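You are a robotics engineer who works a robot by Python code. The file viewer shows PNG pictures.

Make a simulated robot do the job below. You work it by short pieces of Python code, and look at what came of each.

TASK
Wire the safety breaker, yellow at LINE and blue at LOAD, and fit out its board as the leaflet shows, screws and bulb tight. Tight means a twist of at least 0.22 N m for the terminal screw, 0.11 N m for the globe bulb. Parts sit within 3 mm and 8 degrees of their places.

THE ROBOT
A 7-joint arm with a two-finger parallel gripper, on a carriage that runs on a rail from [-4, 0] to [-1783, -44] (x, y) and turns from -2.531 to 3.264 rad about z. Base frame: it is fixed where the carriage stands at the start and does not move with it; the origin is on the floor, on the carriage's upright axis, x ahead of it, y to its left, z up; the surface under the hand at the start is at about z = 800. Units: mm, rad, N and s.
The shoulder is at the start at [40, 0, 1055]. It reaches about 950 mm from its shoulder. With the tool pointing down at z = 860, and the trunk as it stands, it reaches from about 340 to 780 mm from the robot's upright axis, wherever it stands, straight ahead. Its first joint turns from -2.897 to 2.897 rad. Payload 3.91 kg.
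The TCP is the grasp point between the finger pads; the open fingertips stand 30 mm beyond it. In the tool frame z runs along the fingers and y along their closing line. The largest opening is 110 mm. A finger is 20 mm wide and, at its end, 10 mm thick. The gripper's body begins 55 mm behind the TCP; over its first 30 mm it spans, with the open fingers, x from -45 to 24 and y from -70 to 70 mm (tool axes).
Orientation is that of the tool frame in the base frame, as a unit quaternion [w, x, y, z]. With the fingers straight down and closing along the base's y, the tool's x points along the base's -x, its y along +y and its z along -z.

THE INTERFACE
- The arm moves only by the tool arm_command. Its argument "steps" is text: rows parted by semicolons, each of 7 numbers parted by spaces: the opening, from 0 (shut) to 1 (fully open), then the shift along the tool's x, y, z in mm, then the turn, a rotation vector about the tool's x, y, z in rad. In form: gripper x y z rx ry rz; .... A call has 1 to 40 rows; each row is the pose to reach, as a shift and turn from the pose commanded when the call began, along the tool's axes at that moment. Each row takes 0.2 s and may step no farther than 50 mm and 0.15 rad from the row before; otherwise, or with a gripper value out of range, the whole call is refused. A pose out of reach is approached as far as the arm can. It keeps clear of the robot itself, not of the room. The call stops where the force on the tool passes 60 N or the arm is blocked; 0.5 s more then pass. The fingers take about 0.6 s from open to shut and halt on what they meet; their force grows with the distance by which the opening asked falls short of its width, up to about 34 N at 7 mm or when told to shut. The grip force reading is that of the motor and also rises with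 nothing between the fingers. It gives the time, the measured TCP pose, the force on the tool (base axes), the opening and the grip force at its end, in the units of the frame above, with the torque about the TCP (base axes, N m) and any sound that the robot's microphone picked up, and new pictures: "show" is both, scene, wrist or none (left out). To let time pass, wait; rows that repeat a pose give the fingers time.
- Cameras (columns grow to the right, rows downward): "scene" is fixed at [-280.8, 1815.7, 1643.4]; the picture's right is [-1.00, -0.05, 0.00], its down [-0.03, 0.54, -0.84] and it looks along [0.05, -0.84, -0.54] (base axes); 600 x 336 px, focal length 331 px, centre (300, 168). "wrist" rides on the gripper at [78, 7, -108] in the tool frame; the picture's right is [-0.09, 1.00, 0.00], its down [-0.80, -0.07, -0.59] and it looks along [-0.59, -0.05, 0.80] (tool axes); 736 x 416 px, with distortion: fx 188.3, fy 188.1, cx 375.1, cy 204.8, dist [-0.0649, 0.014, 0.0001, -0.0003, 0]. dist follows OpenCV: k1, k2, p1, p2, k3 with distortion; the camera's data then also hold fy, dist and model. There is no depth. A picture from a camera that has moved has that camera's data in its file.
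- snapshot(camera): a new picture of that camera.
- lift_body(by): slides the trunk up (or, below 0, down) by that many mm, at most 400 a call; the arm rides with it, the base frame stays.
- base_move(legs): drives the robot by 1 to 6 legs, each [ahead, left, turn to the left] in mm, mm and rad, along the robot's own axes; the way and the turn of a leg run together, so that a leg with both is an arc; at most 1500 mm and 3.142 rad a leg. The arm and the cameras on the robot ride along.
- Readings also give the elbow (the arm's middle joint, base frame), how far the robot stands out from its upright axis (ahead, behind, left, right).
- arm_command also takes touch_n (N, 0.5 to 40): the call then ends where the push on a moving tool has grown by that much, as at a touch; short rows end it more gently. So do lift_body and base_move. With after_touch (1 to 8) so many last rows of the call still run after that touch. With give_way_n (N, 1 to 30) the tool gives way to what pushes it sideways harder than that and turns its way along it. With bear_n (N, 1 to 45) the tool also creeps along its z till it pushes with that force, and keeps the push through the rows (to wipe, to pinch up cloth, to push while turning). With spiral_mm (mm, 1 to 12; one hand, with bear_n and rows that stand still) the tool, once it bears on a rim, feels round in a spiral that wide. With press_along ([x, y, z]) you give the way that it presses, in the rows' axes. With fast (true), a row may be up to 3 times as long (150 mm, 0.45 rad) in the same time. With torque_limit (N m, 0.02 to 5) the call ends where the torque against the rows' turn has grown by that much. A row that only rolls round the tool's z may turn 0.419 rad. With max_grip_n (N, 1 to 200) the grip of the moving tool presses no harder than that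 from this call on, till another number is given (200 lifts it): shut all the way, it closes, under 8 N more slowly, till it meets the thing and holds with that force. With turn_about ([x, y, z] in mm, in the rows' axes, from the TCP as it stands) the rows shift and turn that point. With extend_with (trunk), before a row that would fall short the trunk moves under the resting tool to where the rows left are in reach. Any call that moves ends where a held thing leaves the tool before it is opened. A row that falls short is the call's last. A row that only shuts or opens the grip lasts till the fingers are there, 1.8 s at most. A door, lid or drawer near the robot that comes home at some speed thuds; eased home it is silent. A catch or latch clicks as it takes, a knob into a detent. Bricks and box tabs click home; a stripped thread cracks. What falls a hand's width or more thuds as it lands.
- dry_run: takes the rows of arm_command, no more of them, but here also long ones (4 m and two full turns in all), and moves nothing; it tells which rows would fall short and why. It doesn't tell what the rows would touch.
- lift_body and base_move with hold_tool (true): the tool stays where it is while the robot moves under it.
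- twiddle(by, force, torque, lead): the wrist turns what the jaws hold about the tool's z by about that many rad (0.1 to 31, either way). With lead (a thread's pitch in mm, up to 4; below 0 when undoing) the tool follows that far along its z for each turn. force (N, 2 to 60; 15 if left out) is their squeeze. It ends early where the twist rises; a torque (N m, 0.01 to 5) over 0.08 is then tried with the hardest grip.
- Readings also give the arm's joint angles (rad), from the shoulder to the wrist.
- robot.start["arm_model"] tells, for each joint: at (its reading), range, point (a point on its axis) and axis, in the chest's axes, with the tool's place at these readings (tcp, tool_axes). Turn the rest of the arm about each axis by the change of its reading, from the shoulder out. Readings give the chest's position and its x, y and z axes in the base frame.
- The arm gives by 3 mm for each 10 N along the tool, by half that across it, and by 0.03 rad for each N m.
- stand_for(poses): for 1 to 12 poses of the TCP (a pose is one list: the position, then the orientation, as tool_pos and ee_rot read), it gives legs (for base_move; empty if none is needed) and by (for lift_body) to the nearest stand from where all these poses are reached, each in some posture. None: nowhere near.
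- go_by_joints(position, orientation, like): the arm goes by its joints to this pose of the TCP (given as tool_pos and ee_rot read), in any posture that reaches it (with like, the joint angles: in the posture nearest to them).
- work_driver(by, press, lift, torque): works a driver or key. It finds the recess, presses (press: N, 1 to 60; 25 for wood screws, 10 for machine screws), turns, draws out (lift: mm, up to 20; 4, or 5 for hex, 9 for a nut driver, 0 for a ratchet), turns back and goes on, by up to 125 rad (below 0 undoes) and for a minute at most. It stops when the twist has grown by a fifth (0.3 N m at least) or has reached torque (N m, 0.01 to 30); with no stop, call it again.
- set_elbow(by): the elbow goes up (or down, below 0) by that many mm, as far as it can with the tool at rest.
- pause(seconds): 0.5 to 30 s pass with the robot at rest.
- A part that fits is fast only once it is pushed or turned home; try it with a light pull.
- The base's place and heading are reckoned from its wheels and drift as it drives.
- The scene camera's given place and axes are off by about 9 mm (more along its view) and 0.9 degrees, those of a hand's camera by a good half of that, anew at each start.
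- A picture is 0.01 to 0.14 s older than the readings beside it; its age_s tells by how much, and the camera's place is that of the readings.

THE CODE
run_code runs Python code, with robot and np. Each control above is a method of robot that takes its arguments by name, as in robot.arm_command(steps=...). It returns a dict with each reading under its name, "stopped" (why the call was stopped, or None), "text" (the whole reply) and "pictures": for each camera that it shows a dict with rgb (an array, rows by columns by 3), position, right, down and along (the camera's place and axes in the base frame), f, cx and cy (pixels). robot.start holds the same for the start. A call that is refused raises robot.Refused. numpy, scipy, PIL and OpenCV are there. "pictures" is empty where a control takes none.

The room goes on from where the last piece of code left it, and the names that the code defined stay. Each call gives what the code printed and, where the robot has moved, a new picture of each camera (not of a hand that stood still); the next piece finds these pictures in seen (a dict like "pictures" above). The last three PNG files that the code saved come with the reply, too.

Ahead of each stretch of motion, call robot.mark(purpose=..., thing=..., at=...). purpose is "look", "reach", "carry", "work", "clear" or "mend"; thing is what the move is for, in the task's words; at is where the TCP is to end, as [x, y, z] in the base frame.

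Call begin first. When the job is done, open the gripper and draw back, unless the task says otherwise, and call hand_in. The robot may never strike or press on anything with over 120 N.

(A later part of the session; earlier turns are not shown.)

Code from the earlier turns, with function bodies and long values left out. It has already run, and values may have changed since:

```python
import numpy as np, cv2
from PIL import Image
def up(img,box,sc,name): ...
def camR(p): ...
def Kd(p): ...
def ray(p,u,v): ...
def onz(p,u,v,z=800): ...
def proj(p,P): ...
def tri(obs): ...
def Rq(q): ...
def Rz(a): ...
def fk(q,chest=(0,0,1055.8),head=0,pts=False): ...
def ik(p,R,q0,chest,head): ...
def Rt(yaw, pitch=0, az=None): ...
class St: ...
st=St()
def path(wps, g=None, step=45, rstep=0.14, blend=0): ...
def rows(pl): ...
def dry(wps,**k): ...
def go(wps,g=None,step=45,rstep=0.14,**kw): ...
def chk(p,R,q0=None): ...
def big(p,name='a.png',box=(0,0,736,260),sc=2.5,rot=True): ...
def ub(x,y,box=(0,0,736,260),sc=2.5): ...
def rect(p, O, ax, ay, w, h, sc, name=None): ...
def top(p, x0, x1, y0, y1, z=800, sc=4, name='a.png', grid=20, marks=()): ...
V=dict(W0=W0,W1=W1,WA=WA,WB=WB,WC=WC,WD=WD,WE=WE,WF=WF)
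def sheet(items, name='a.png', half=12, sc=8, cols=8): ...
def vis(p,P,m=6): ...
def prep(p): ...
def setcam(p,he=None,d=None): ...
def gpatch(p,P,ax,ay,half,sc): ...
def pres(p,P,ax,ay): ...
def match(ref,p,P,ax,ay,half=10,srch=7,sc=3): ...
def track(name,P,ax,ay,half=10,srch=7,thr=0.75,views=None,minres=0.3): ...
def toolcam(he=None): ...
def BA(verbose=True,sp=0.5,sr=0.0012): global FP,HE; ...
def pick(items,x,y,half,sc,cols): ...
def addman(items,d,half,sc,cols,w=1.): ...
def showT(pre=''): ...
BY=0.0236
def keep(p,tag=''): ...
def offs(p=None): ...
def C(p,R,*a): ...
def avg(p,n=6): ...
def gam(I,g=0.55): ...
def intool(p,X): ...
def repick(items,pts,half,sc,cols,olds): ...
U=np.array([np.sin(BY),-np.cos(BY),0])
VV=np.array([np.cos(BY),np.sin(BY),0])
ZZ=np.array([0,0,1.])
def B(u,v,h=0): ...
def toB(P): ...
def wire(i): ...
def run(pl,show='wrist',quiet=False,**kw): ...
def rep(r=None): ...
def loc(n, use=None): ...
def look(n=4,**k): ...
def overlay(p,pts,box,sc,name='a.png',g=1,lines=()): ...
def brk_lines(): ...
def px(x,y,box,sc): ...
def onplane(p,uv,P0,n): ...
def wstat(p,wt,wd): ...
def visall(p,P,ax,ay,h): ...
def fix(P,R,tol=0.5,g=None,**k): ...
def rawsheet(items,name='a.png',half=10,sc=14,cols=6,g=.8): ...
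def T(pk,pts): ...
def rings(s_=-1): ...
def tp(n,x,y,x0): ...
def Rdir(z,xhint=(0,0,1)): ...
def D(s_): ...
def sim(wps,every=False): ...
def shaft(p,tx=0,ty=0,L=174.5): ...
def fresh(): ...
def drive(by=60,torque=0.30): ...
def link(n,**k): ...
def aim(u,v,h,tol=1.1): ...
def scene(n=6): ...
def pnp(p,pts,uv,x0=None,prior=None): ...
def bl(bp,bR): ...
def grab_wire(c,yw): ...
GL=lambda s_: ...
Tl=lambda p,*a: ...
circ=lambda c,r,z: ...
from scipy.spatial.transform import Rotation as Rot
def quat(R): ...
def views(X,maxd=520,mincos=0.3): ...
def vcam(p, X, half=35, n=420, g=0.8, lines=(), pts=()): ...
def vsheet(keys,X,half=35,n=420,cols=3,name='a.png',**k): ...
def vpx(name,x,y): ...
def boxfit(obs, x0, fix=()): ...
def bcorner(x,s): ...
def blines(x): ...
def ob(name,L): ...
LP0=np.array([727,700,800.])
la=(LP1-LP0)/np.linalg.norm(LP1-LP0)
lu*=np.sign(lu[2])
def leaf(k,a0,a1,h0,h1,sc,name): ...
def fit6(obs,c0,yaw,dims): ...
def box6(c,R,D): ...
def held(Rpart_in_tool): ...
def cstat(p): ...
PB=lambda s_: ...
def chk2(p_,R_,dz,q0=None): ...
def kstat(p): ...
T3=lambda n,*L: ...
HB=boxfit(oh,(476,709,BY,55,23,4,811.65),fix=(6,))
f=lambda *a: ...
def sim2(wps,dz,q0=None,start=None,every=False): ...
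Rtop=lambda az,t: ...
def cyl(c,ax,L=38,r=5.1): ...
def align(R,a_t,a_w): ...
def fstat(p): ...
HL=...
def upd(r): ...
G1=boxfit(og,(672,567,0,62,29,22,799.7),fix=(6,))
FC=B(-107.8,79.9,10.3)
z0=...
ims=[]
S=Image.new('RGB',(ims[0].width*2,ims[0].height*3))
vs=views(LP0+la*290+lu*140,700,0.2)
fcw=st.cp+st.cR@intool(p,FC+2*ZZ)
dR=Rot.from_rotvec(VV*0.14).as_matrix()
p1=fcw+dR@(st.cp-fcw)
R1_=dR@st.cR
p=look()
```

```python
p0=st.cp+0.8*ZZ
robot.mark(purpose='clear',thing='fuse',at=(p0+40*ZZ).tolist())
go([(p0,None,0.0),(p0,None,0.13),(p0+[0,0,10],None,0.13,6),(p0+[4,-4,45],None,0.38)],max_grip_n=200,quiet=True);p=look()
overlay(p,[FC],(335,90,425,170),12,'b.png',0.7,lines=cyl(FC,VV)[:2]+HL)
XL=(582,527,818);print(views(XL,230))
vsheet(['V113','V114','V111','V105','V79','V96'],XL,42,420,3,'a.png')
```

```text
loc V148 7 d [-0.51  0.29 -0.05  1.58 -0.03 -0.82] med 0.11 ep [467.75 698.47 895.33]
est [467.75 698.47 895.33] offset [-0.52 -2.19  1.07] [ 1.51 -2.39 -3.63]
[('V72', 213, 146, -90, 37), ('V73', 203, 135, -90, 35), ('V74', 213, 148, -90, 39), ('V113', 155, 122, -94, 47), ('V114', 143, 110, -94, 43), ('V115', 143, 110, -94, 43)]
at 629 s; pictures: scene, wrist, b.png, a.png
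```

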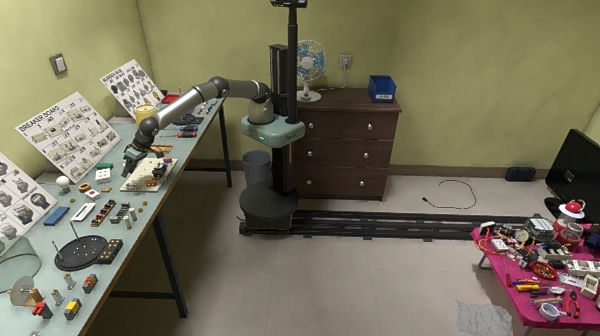

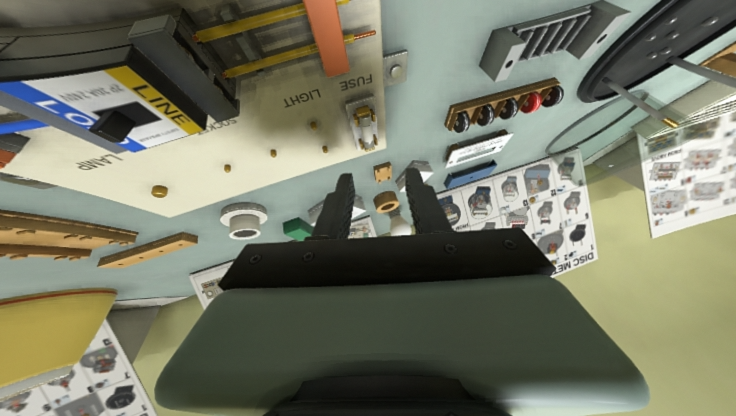

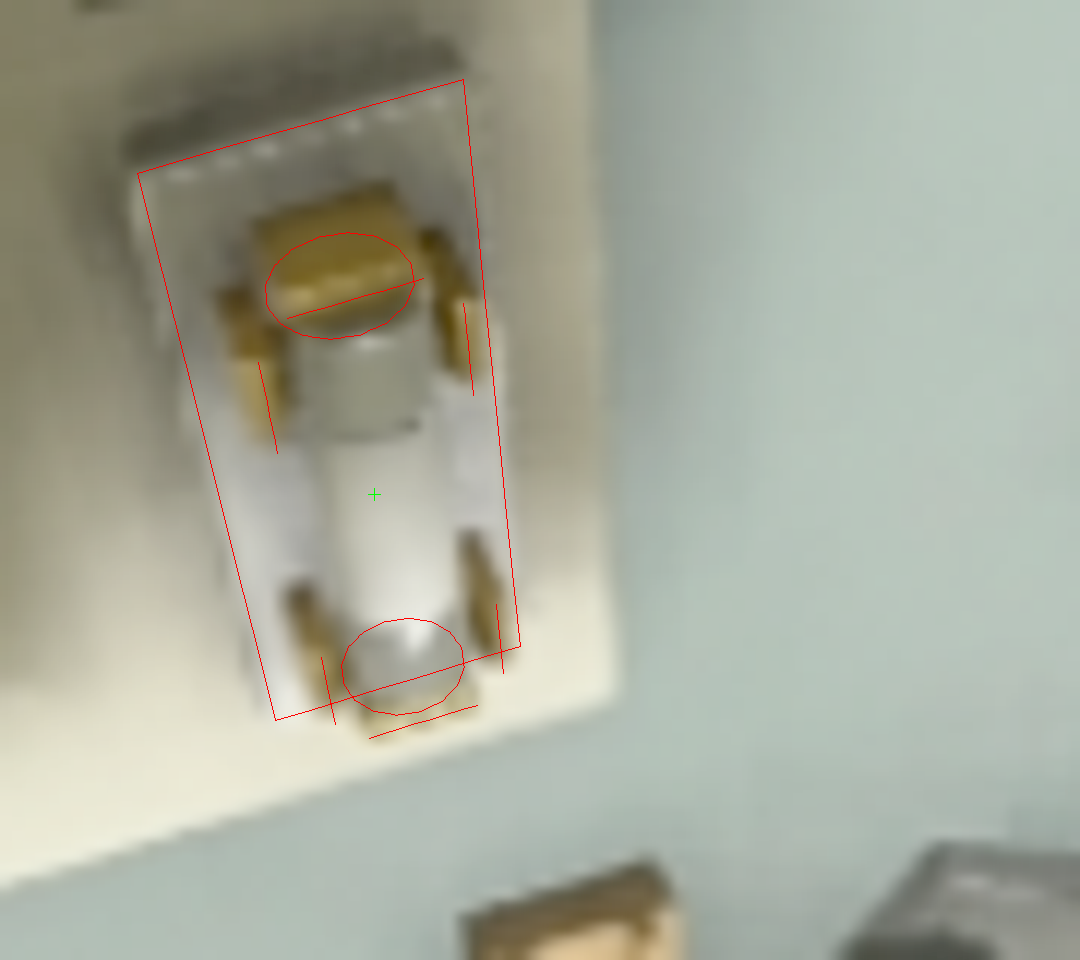

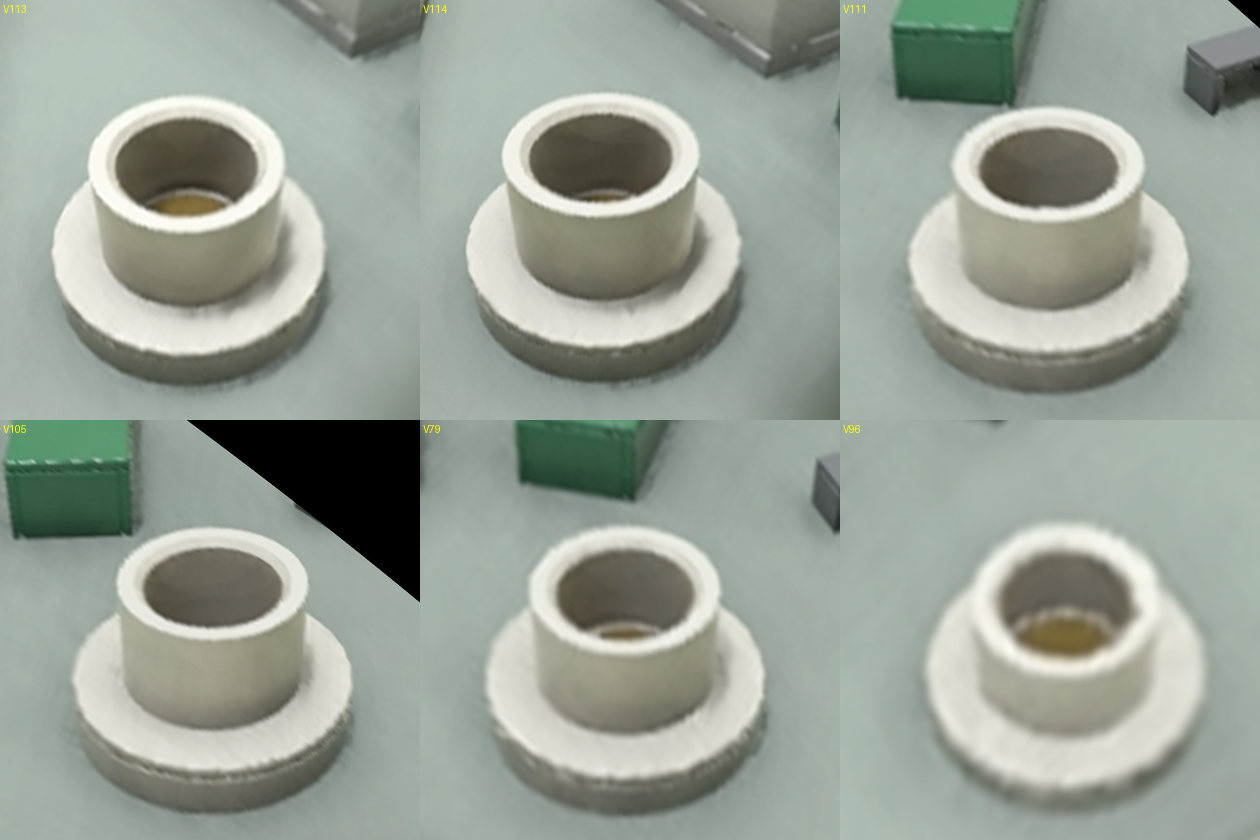

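```python
lt=T3('a.png',(187,164),(601,155),(1048,165),(213,584),(625,589),(1067,598));print(lt)
LH=np.array([lt[0][0],lt[0][1],799.7])
vsheet(['V113','V114','V111','V105','V79','V96'],XL,42,420,3,'a.png',lines=[circ(LH,18.3,lt[0][2]),circ(LH,28,808.7),circ(LH,28,799.7),circ(LH,13.6,lt[0][2]-1.5)])
GD=np.array([61.1,29.4,21.2]);g1=np.array([G1[0],G1[1],820.9]);Rk=Rz(G1[2])
tg=np.radians(45);Rg=Rt(G1[2]+np.pi,tg,az=G1[2]);dn_t=Rg.T@-ZZ;ct=np.array([-10,0,30.])-15*dn_t;pg=g1-Rg@ct;print(ct,pg)
for a in[(-45,-20,-55),(-45,20,-55),(-45,0,-95),(-24,-70,-55),(-24,70,-55)]: print(a,pg+Rg@np.array(a,float))
wps=[((520,640,925),Rt(1.1,0.45,az=0.4),0.38),((590,595,915),Rt(2.3,0.6,az=0.2),0.38),(pg+[-20,2,50],Rg,0.38),(pg+[-3,0,22],Rg,0.38,20),(pg,Rg,0.38)]
sim(wps)
```

```text
(array([577.25, 526.2 , 832.81]), [[1.4, 0.4], [-1.4, 0.6], [-0.4, -0.4], [-0.4, -0.3], [0.1, -0.3], [-0.2, -0.2]])
[ 0.61  0.   19.39] [659.45 563.24 834.18]
(-45, -20, -55) [587.52 578.28 841.26]
(-45, 20, -55) [590.3  538.38 841.26]
(-45, 0, -95) [560.7  556.36 869.54]
(-24, -70, -55) [598.86 629.19 856.1 ]
(-24, 70, -55) [608.59 489.53 856.1 ]
[520. 640. 925.] [-0.1   1.04 -0.12  0.76 -0.16  0.96 -0.08] 0.0
[590. 595. 915.] [ 0.    1.05 -0.02  0.82 -0.46  0.84 -1.19] 0.0
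[639.45 565.24 884.18] [ 0.03  1.11 -0.05  0.86 -0.77  0.72 -1.88] 0.0
[656.45 563.24 856.18] [ 0.05  1.18 -0.05  0.78 -0.76  0.71 -1.9 ] 0.0
[659.45 563.24 834.18] [ 0.05  1.23 -0.05  0.76 -0.77  0.69 -1.89] 0.0
worst 0.0 rows 28
at 629 s; pictures: a.png
```

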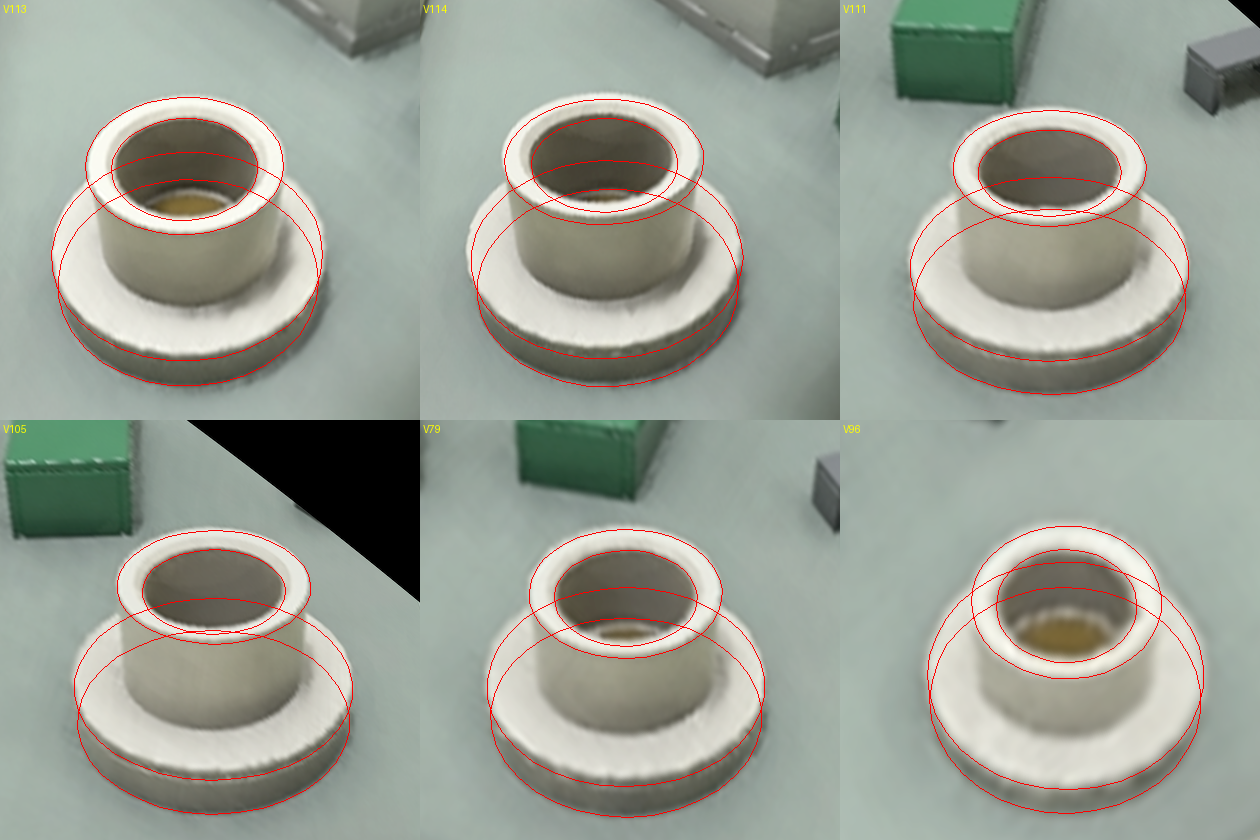

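```python
robot.mark(purpose='reach',thing='fuse cover',at=pg.tolist())
go(wps[:4]);p=look();print(intool(p,g1))
overlay(p,[g1],(310,120,450,240),9,'a.png',0.7,lines=box6(g1,Rk,GD))
```

```text
t 635.1 p [658.1, 565.9, 856.6] z [0.703, 0.054, -0.709] y [0.074, -0.997, -0.002] F [-0.3, 0.2, 0.1] T [0.01, 0.02, 0.0] w 41.4 gf 0.1 q [0.052, 1.201, -0.044, 0.747, -0.742, 0.723, -1.932]
loc V149 25 d [-0.39  0.22 -0.36 -0.17  0.2  -0.06] med 0.19 ep [658.11 565.39 856.39]
est [658.11 565.39 856.39] offset [-1.65 -2.14 -0.21] [-0.38 -4.06 -4.47]
[-14.11   2.32  35.99]
at 635 s; pictures: scene, wrist, a.png
```

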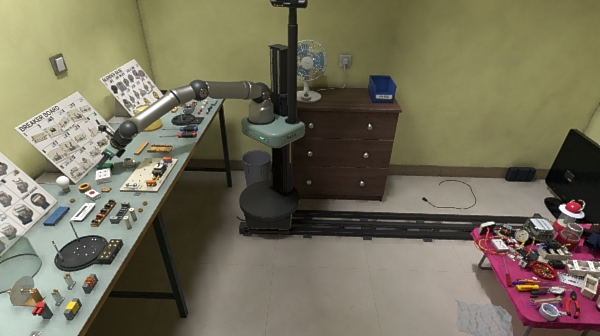

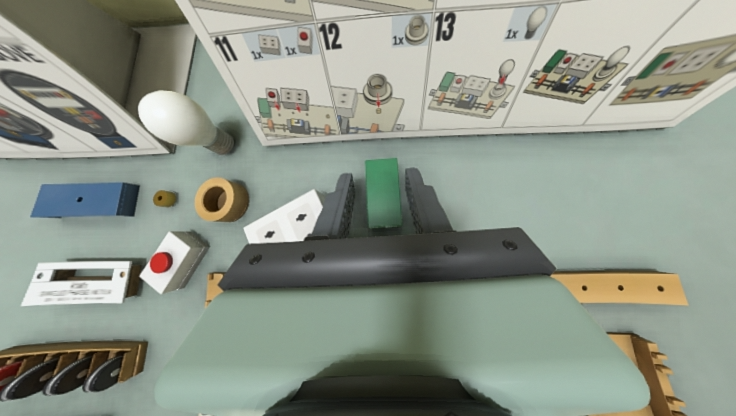

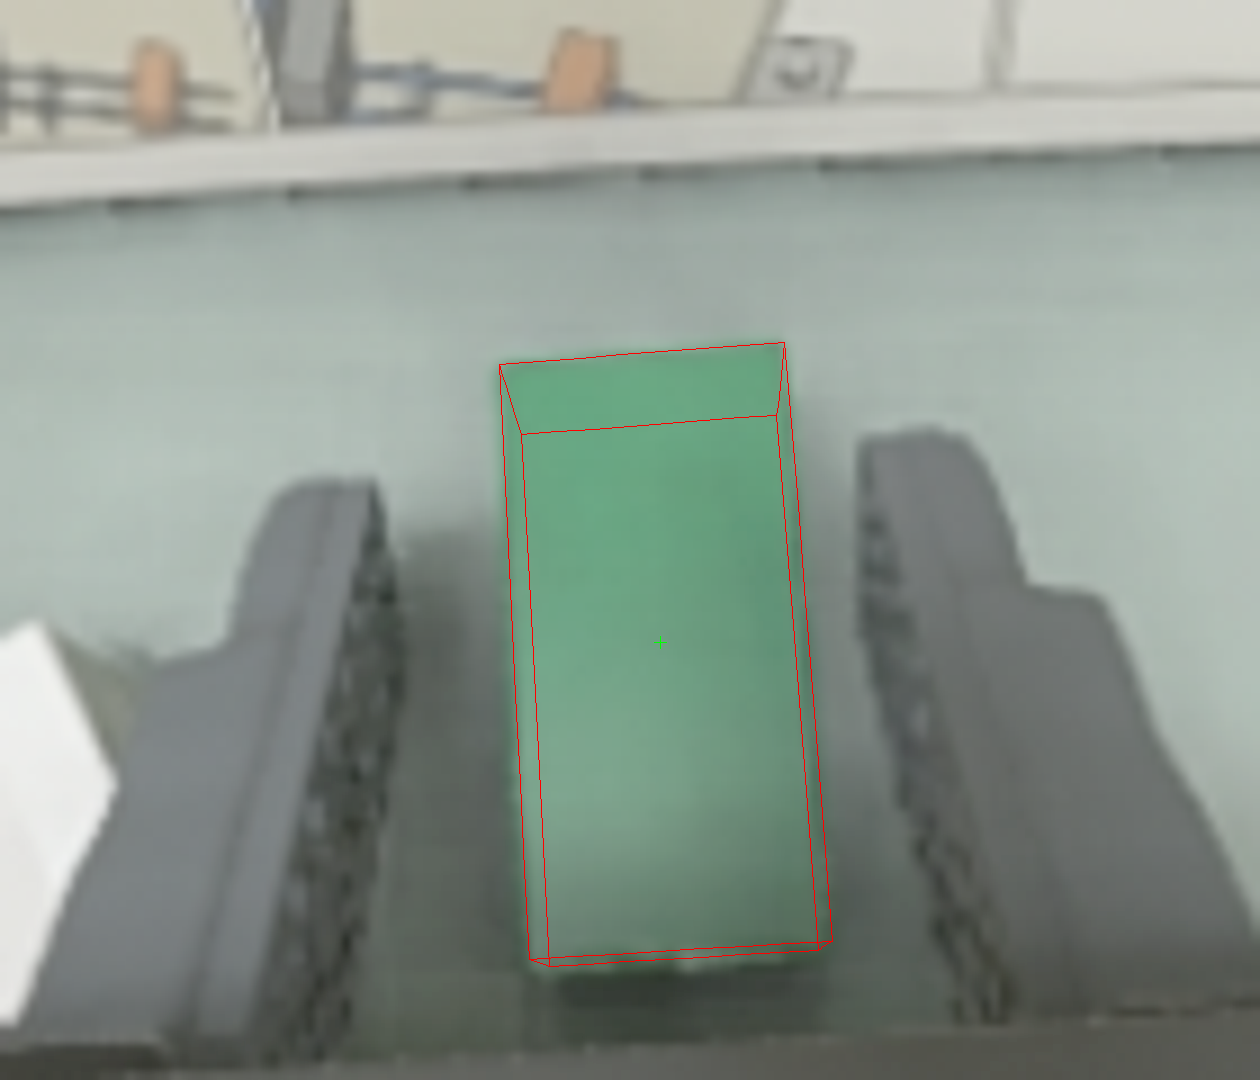

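```python
g1=g1-0.5*Rk[:,0];GD[0]=62;pg=g1-Rg@ct
st.op=np.array([-1.2,-1.4,0.3])
r=go([C(pg+[0,0,11],Rg,0.38,12),C(pg,Rg,0.38,5)],touch_n=4,quiet=True);p=look();print(r['stopped'],intool(p,g1))
ct=intool(p,g1);Rct=p['eR'].T@Rk
go([(st.cp,None,0.0)],max_grip_n=22);p=look();ct[1]=0
upt=held(Rct);pit=np.arctan2(upt[0],-upt[2]);print(upt,pit);Rct=np.array([np.cross([0,-1,0],upt),[0,-1,0],upt]).T;print(p['eR']@Rct)
overlay(p,[],(310,120,450,240),9,'a.png',0.7,lines=box6(Tl(p,*ct),p['eR']@Rct,GD))
```

```text
loc V150 21 d [ 0.03 -0.06 -0.5  -0.83 -0.25 -0.41] med 0.17 ep [660.06 563.62 835.04]
est [660.06 563.62 835.04] offset [-2.3  -1.81 -0.56] [ 5.8  -1.75  0.92]
None [-0.83  0.17 19.2 ]
t 637.3 p [660.4, 564.0, 834.9] z [0.707, 0.042, -0.706] y [0.065, -0.998, 0.005] F [0.6, 0.5, 0.1] T [0.01, 0.0, 0.02] w 29.2 gf 19.4 q [0.045, 1.236, -0.065, 0.74, -0.754, 0.707, -1.897]
    {'mean force': [0.14, 0.04, -0.02]} 
loc V151 21 d [ 0.08 -0.01 -0.52 -0.95 -0.31 -0.4 ] med 0.14 ep [660.01 563.57 835.13]
est [660.01 563.57 835.13] offset [-2.25 -1.76 -0.64] [ 5.92 -1.59  0.91]
[ 0.71  0.   -0.71] 0.7873082647791865
[[ 1.   -0.06 -0.  ]
 [ 0.06  1.    0.01]
 [ 0.   -0.01  1.  ]]
at 637 s; pictures: scene, wrist, a.png
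```

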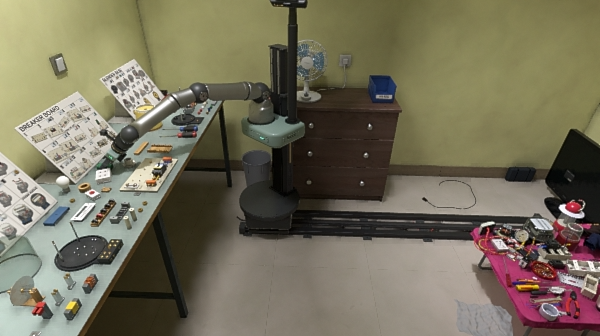

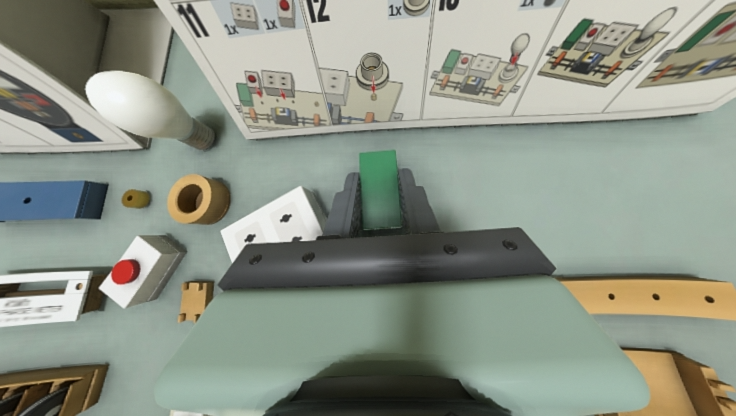

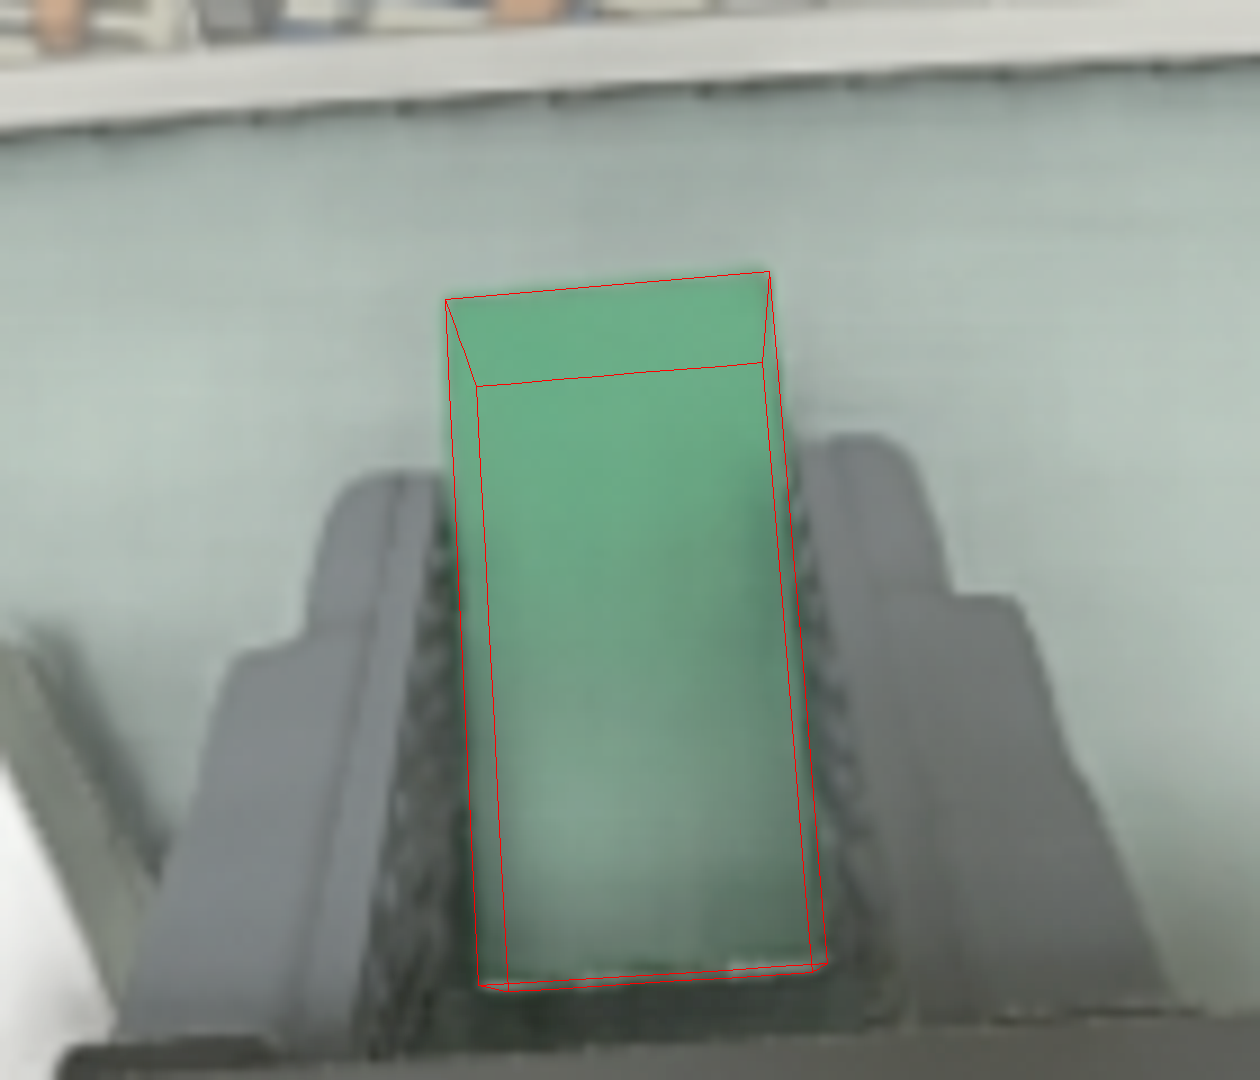

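```python
Rp=Rt(BY+np.pi,pit,az=BY);GC=B(-107.9,80.0,21.2);ps=GC-Rp@ct;print(ps)
robot.mark(purpose='carry',thing='fuse cover',at=ps.tolist())
st.op=np.array([0.3,-1.2,0.7]);st.oR=np.eye(3)
p0=st.cp.copy()
wps=[(p0+[0,0,15],None,0,15),(p0+[-18,2,55],None,0),((540,650,905),Rp,0),C(ps+[12,-8,48],Rp,0),C(ps+[0,0,30],Rp,0,15),C(ps+[0,0,19],Rp,0,8)]
sim(wps);go(wps,max_grip_n=200);p=look();c,R=cstat(p)
overlay(p,[],(310,120,450,240),9,'a.png',0.7,lines=box6(c,R,GD)[1:2]+blines(HB)[1:2])
```

```text
[461.27 708.95 846.99]
[657.76 561.81 849.48] [ 0.05  1.19 -0.07  0.78 -0.76  0.7  -1.89] 0.0
[639.76 563.81 889.48] [ 0.02  1.1  -0.07  0.87 -0.75  0.72 -1.89] 0.0
[540. 650. 905.] [-0.17  1.15 -0.07  0.72 -0.74  0.95 -1.78] 0.0
[473.57 699.75 895.69] [-0.27  1.23 -0.07  0.57 -0.73  1.08 -1.74] 0.0
[461.57 707.75 877.69] [-0.29  1.27 -0.07  0.55 -0.74  1.08 -1.72] 0.0
[461.57 707.75 866.69] [-0.29  1.28 -0.08  0.55 -0.74  1.07 -1.7 ] 0.0
worst 0.0 rows 11
t 639.9 p [463.4, 708.6, 866.8] z [0.71, 0.017, -0.704] y [0.025, -1.0, 0.002] F [-0.5, 0.7, 0.6] T [-0.03, -0.02, -0.02] w 29.0 gf 33.1 q [-0.291, 1.306, -0.077, 0.504, -0.731, 1.08, -1.723]
loc V152 8 d [-0.37  0.81 -0.7  -0.14 -1.04 -0.65] med 0.16 ep [463.54 709.69 866.55]
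est [463.54 709.69 866.55] offset [-1.97 -1.94  0.15] [ 0.79  4.01 -2.61]
top centre [-108.61   82.34   40.81] long [-0.  1.  0.] up [-0. -0.  1.]
at 640 s; pictures: scene, wrist, a.png
```

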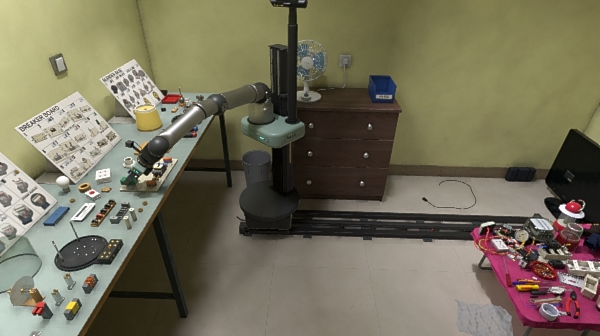

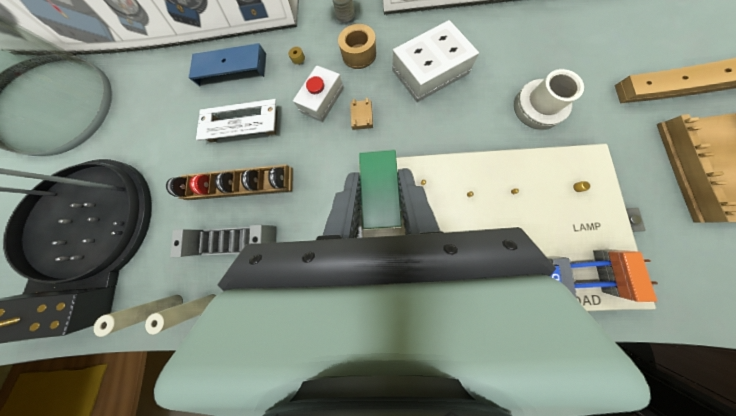

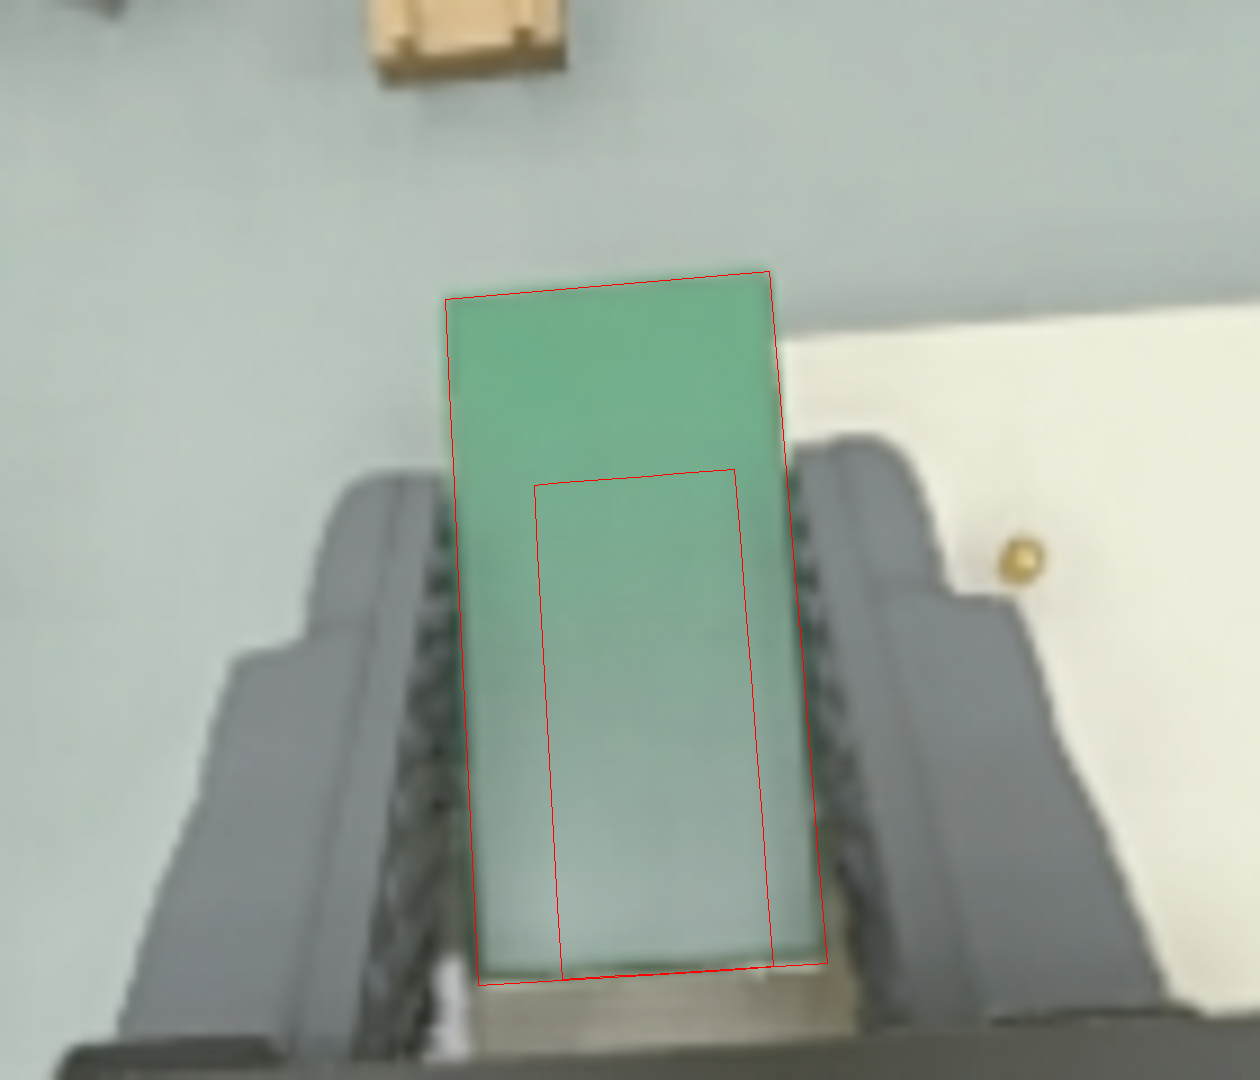

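```python
import inspect
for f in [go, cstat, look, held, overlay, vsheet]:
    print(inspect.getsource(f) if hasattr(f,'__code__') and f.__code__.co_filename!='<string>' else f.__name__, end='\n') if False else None
print(st.cp, st.op, toB(st.op))
p=look()
cstat(p)
```

```text
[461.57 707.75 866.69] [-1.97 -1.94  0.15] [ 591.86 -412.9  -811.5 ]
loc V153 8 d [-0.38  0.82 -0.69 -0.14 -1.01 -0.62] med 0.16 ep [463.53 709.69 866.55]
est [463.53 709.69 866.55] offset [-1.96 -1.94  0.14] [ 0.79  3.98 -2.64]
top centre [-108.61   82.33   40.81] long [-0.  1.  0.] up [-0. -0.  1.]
at 640 s; pictures: none, as the robot has not moved
```

```python
from PIL import Image
print(type(V), list(V.keys())[-3:], type(V['V153']))
print(V['V153'].keys())
Image.fromarray(V['V153']['rgb']).resize((1472,832),Image.LANCZOS).save('w.png')
print(GD, GC, ps)
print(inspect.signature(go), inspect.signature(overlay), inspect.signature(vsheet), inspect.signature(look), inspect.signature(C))
```

```text
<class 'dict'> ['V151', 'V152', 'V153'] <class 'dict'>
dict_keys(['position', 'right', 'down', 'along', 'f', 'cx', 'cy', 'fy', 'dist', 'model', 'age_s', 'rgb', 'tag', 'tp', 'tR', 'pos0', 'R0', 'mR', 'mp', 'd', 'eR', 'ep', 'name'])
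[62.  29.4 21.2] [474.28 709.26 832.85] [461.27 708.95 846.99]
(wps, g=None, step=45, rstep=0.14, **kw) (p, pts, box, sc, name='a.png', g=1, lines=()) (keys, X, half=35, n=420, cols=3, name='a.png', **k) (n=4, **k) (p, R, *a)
at 640 s; pictures: w.png
```

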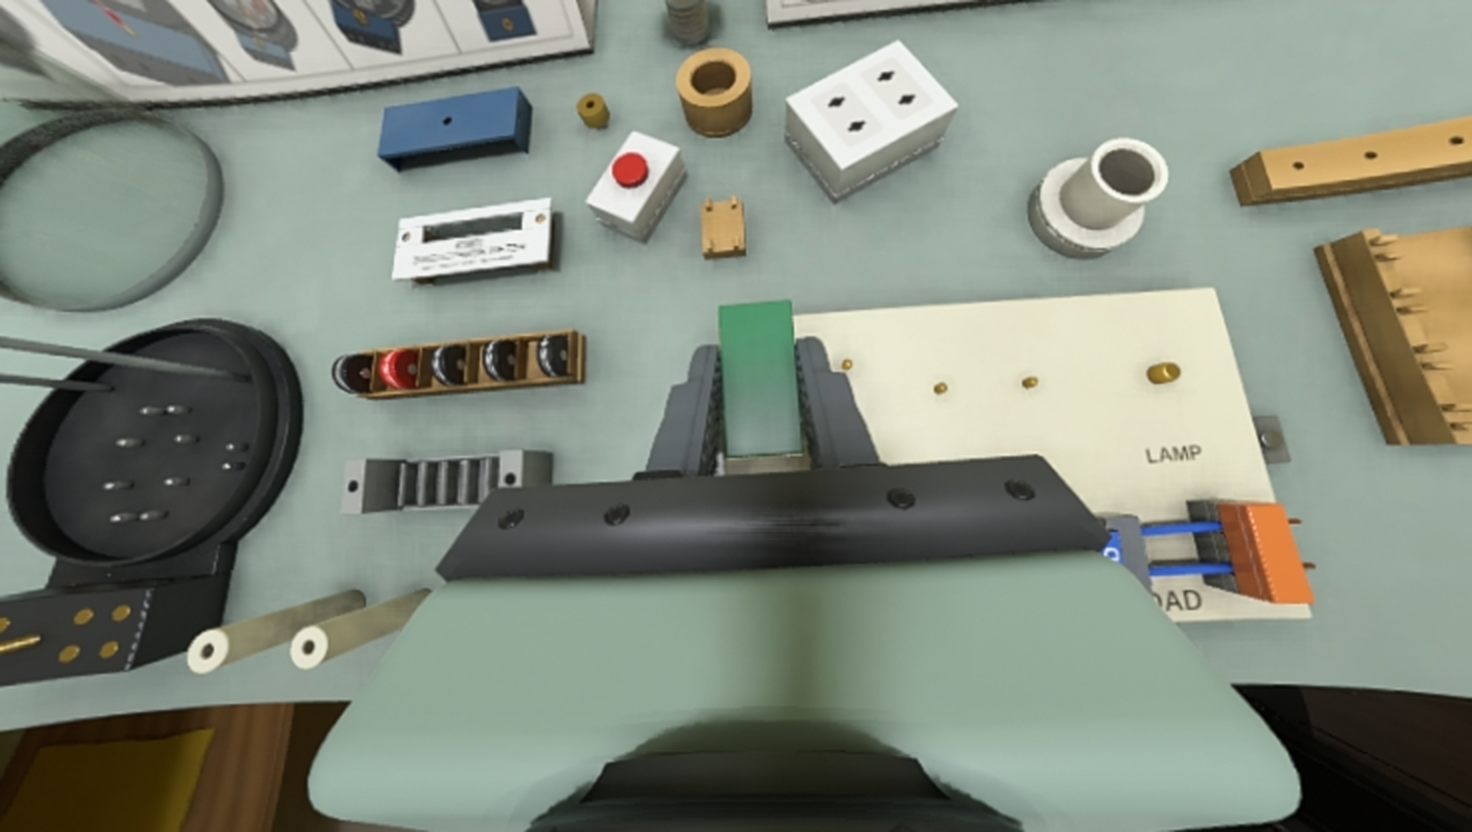

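```python
tgt=st.cp-1.9*VV+0.55*U+np.array([0,0,-9.5])
robot.mark(purpose='carry',thing='fuse cover',at=[float(x) for x in tgt+np.array([0,0,-10])])
r=go([(st.cp-1.9*VV+0.55*U+np.array([0,0,-3]),st.cR,0),(tgt,st.cR,0,3)],touch_n=4)
p=look(); cstat(p)
```

```text
t 641.0 p [461.7, 709.2, 856.3] z [0.709, 0.019, -0.705] y [0.028, -1.0, 0.001] F [-0.5, 0.1, 0.0] T [0.02, 0.01, 0.03] w 29.0 gf 33.3 q [-0.297, 1.304, -0.082, 0.538, -0.737, 1.059, -1.698]
loc V154 9 d [-0.08  0.1  -0.6  -0.58 -2.2  -1.41] med 0.22 ep [461.05 708.96 856.22]
est [461.05 708.96 856.22] offset [-1.37 -1.81  0.97] [ 0.92  3.38 -3.2 ]
top centre [-107.95   79.83   30.48] long [-0.  1.  0.] up [-0. -0.  1.]
at 641 s; pictures: scene, wrist
```

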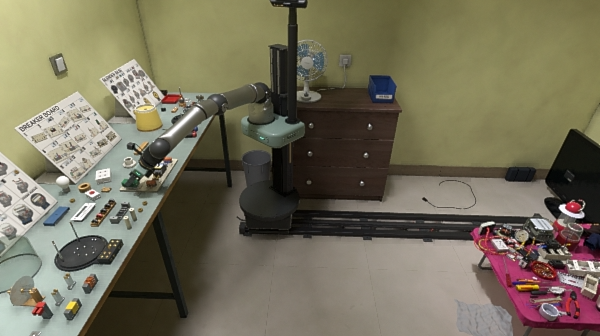

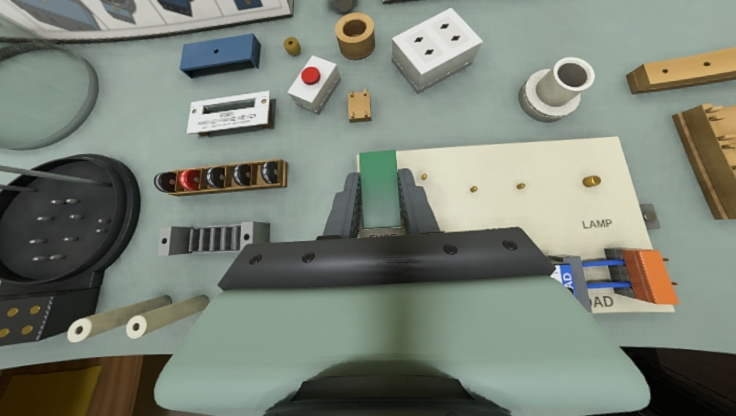

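```python
robot.mark(purpose='work',thing='fuse cover',at=[float(x) for x in st.cp+np.array([0,0,-10])])
r=go([(st.cp+np.array([0,0,-13.0]),st.cR,0,1.5)],touch_n=7)
print(r['stopped'])
p=look(); cstat(p)
```

```text
t 643.0 p [461.2, 709.2, 847.4] z [0.71, 0.017, -0.704] y [0.025, -1.0, 0.002] F [1.0, 0.8, 6.3] T [-0.09, 0.05, -0.01] w 29.0 gf 33.4 q [-0.298, 1.318, -0.086, 0.536, -0.738, 1.051, -1.688]
None
loc V155 9 d [-0.68  0.3  -0.61 -0.19 -1.5  -0.24] med 0.22 ep [460.56 708.96 846.68]
est [460.56 708.96 846.68] offset [-0.88 -1.8  -2.48] [ 1.1   4.26 -2.91]
top centre [-107.95   79.36   20.94] long [-0.  1.  0.] up [-0. -0.  1.]
at 643 s; pictures: scene, wrist
```

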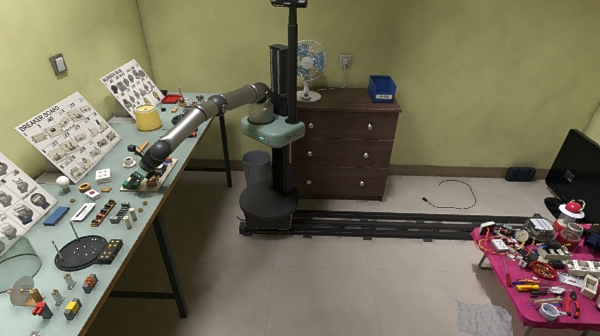

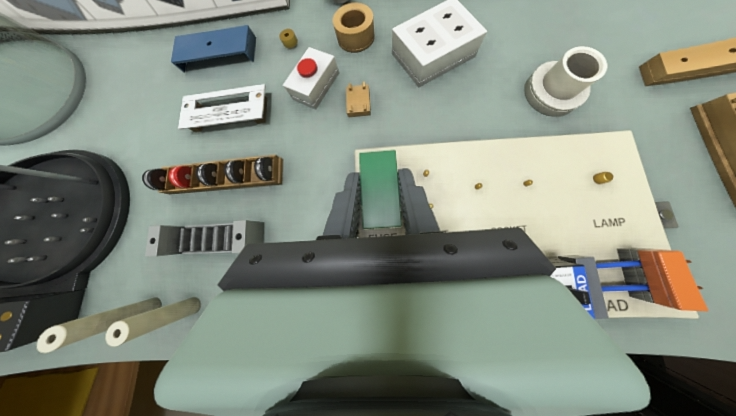

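```python
r=go([(st.cp+np.array([0,0,-5.0]),st.cR,0,1.0)],touch_n=10)
print(r['stopped'], r['text'][:600])
p=look(); cstat(p)
```

```text
HEARD snap at 644.2
t 644.2 p [461.5, 709.5, 847.4] z [0.715, 0.023, -0.699] y [0.029, -1.0, -0.003] F [0.8, 3.9, 13.5] T [-0.17, 0.04, -0.01] w 29.0 gf 33.4 q [-0.298, 1.321, -0.086, 0.532, -0.74, 1.049, -1.688]
    {'heard': 'snap'} 
None clock: 644.2
tool_pos: [461.5, 709.5, 847.4]
ee_rot: [-0.007, 0.922, 0.013, 0.388]
wrist_force: [0.8, 3.9, 13.5]
torque: [-0.17, 0.04, -0.01]
gripper_width: 29.0
finger_force: 33.4
joint angles: [-0.298, 1.321, -0.086, 0.532, -0.74, 1.049, -1.688]
elbow: [170.3, 378.8, 1054.5]
joints allow a turn about the tool's z of: [4.887, -1.396]
trunk travel left (down, up): [-442.0, 148.0]
robot x, y, heading: [2.0, -0.1, 0.889]
stands out: [878.0, 1384.0, 1592.0, 233.0]
chest position: [-0.2, 0.5, 997.0]
chest axes: [[0.6308, 0.7759, 0.0007], [-0.7759, 0.6308, 0.0], [-0.0004, -0.0005, 1.0]]
heard: snap
loc V156 9 d [-0.52 -0.04 -0.96 -0.76 -0.27 -0.52] med 0.19 ep [460.73 709.25 846.81]
est [460.73 709.25 846.81] offset [-1.05 -2.1  -7.61] [-0.86  8.59 -4.63]
top centre [-108.28   79.59   21.13] long [-0.01  1.    0.01] up [ 0.   -0.01  1.  ]
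at 644 s; pictures: scene, wrist
```

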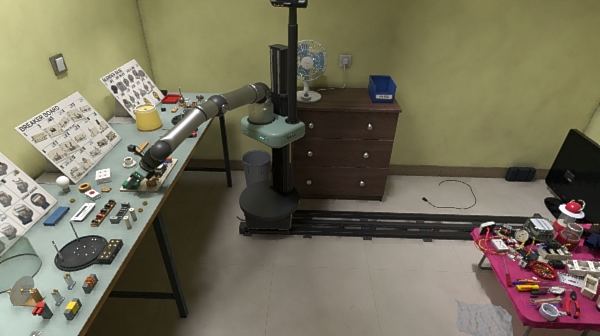

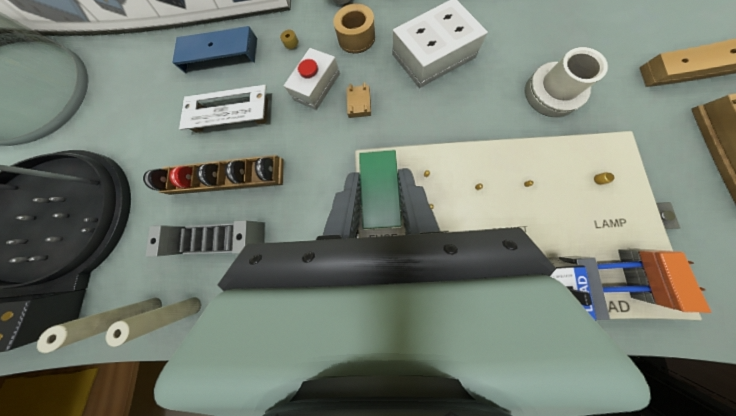

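```python
s0=robot.start['pictures']['scene']['rgb']
s1=seen['scene']['rgb']
a=Image.fromarray(s0[130:230,30:190]).resize((960,600),Image.BICUBIC)
b=Image.fromarray(s1[130:230,30:190]).resize((960,600),Image.BICUBIC)
im=Image.new('RGB',(960,1200)); im.paste(a,(0,0)); im.paste(b,(0,600)); im.save('a.png')
Xb=np.array([738,748,830.])
ks=views(Xb,420); print(ks)
```

```text
[('WB', 381, 203, -113, 33), ('WD', 416, 208, -118, 28), ('V2', 400, 230, -150, 13), ('V3', 397, 225, -149, 12), ('V4', 397, 224, -149, 11), ('V5', 398, 226, -149, 11), ('V6', 404, 236, -148, 11), ('V7', 406, 241, -154, 24), ('V11', 415, 230, -151, 13), ('V12', 412, 225, -151, 11), ('V13', 415, 230, -150, 11), ('V14', 418, 237, -149, 11), ('V23', 373, 178, -159, 16), ('V24', 369, 176, -157, 14), ('V54', 397, 221, -155, 21), ('V55', 379, 190, -156, 14), ('V56', 379, 188, -156, 15), ('V131', 236, 164, -150, 36), ('V132', 227, 149, -150, 33), ('V133', 227, 149, -150, 33), ('V134', 239, 168, -149, 36), ('V135', 321, 171, -161, 29), ('V136', 320, 164, -161, 28), ('V137', 319, 162, -160, 28), ('V138', 319, 163, -161, 28), ('V139', 320, 165, -160, 28), ('V140', 319, 164, -160, 28), ('V141', 319, 163, -160, 28), ('V142', 319, 164, -160, 28), ('V149', 265, 182, -118, 36), ('V150', 253, 160, -118, 32), ('V151', 253, 160, -118, 32)]
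at 644 s; pictures: a.png
```

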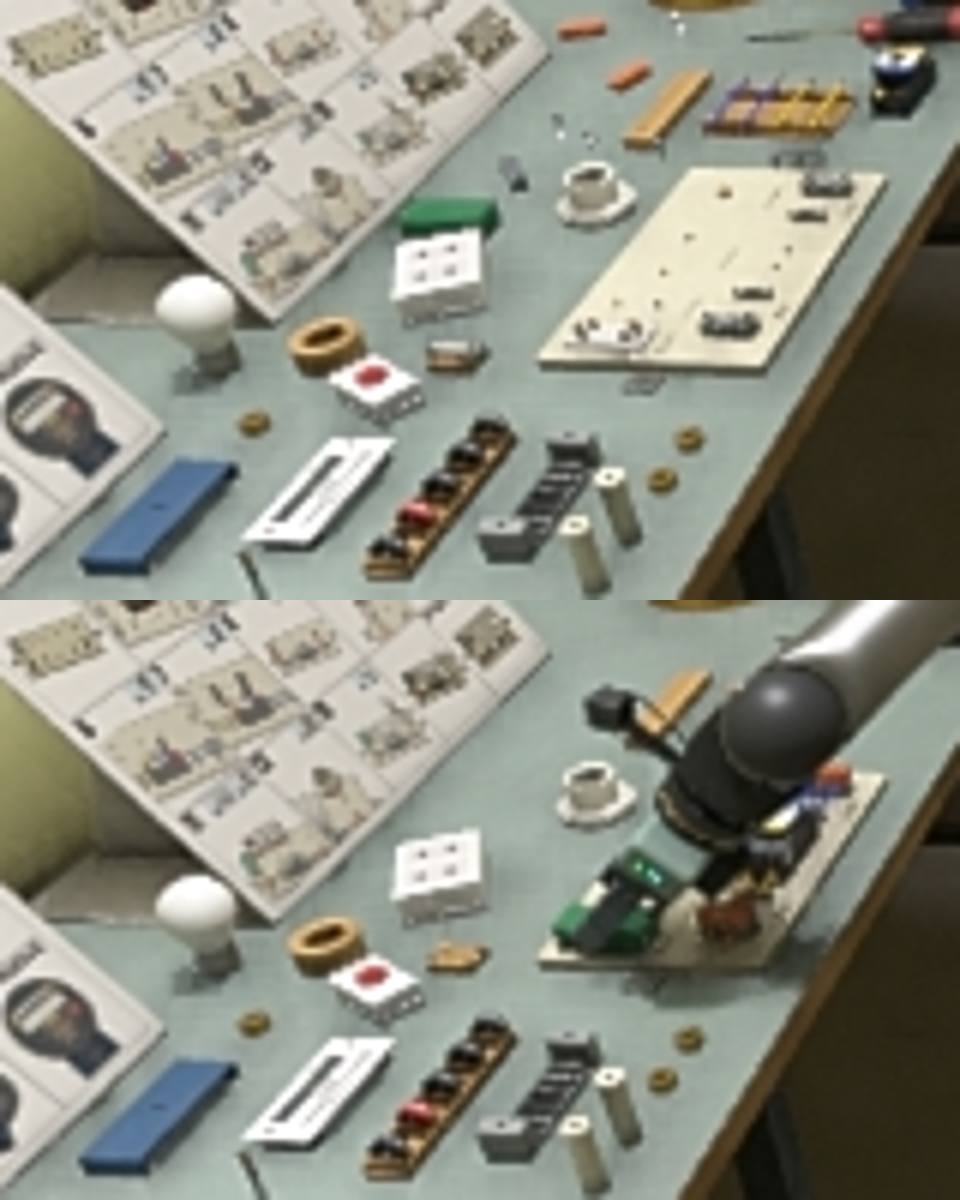

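```python
am=robot.start['arm_model']
print(am)
from scipy.spatial.transform import Rotation as Rot
def quat(R):
    q=Rot.from_matrix(R).as_quat(); return [float(q[3]),float(q[0]),float(q[1]),float(q[2])]
azb=np.arctan2(748,738)
d=np.array([np.cos(azb),np.sin(azb),0])
for lean in [90,85,80,70]:
    t=np.radians(lean)
    R=Rtop(azb,t)
    best=None
    for rad in range(940,1060,4):
        p=d*rad+np.array([0,0,875.])
        s=robot.stand_for(poses=[[float(x) for x in p]+quat(R)])
        ok=s.get('legs') is not None
        if ok: best=(rad,s.get('legs'),s.get('by'))
        else: break
    print(lean,best, R[:,2].round(2), R[:,0].round(2))
print(s['text'])
```

```text
{'at': [-0.20961, 0.13998, 0.20909, 1.93993, -0.03334, 1.06483, 0.43267], 'range': [[-2.86234, 2.86234], [-1.46608, 2.05949], [-2.56563, 2.56563], [0.03491, 2.56563], [-2.86234, 2.86234], [-2.00713, 2.00713], [-3.00197, 3.00197]], 'point': [[40.0, 0.0, -160.0], [40.0, 0.0, 0.0], [55.6, 3.3, 112.9], [126.0, 26.3, 371.1], [234.7, 75.1, 348.3], [429.1, 164.9, 229.7], [429.1, 164.9, 159.7]], 'axis': [[0.0, 0.0, -1.0], [-0.2081, 0.9781, 0.0], [0.1365, 0.029, 0.9902], [-0.4046, 0.914, 0.029], [0.7941, 0.3668, -0.4846], [-0.4194, 0.9078, -0.0001], [0.0001, -0.0001, -1.0]], 'slides': [False, False, False, False, False, False, False], 'tcp': [429.1, 164.9, 24.7], 'tool_axes': [[-1.0, -0.0001, -0.0001], [-0.0001, 1.0, -0.0001], [0.0001, -0.0001, -1.0]]}
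90 (948, [], -100.0) [ 0.7   0.71 -0.  ] [ 0. -0.  1.]
85 (948, [], -100.0) [ 0.7   0.71 -0.09] [0.06 0.06 1.  ]
80 (948, [], -100.0) [ 0.69  0.7  -0.17] [0.12 0.12 0.98]
70 None [ 0.66  0.67 -0.34] [0.24 0.24 0.94]
legs: None
by: None
at 644 s; pictures: scene, wrist
```

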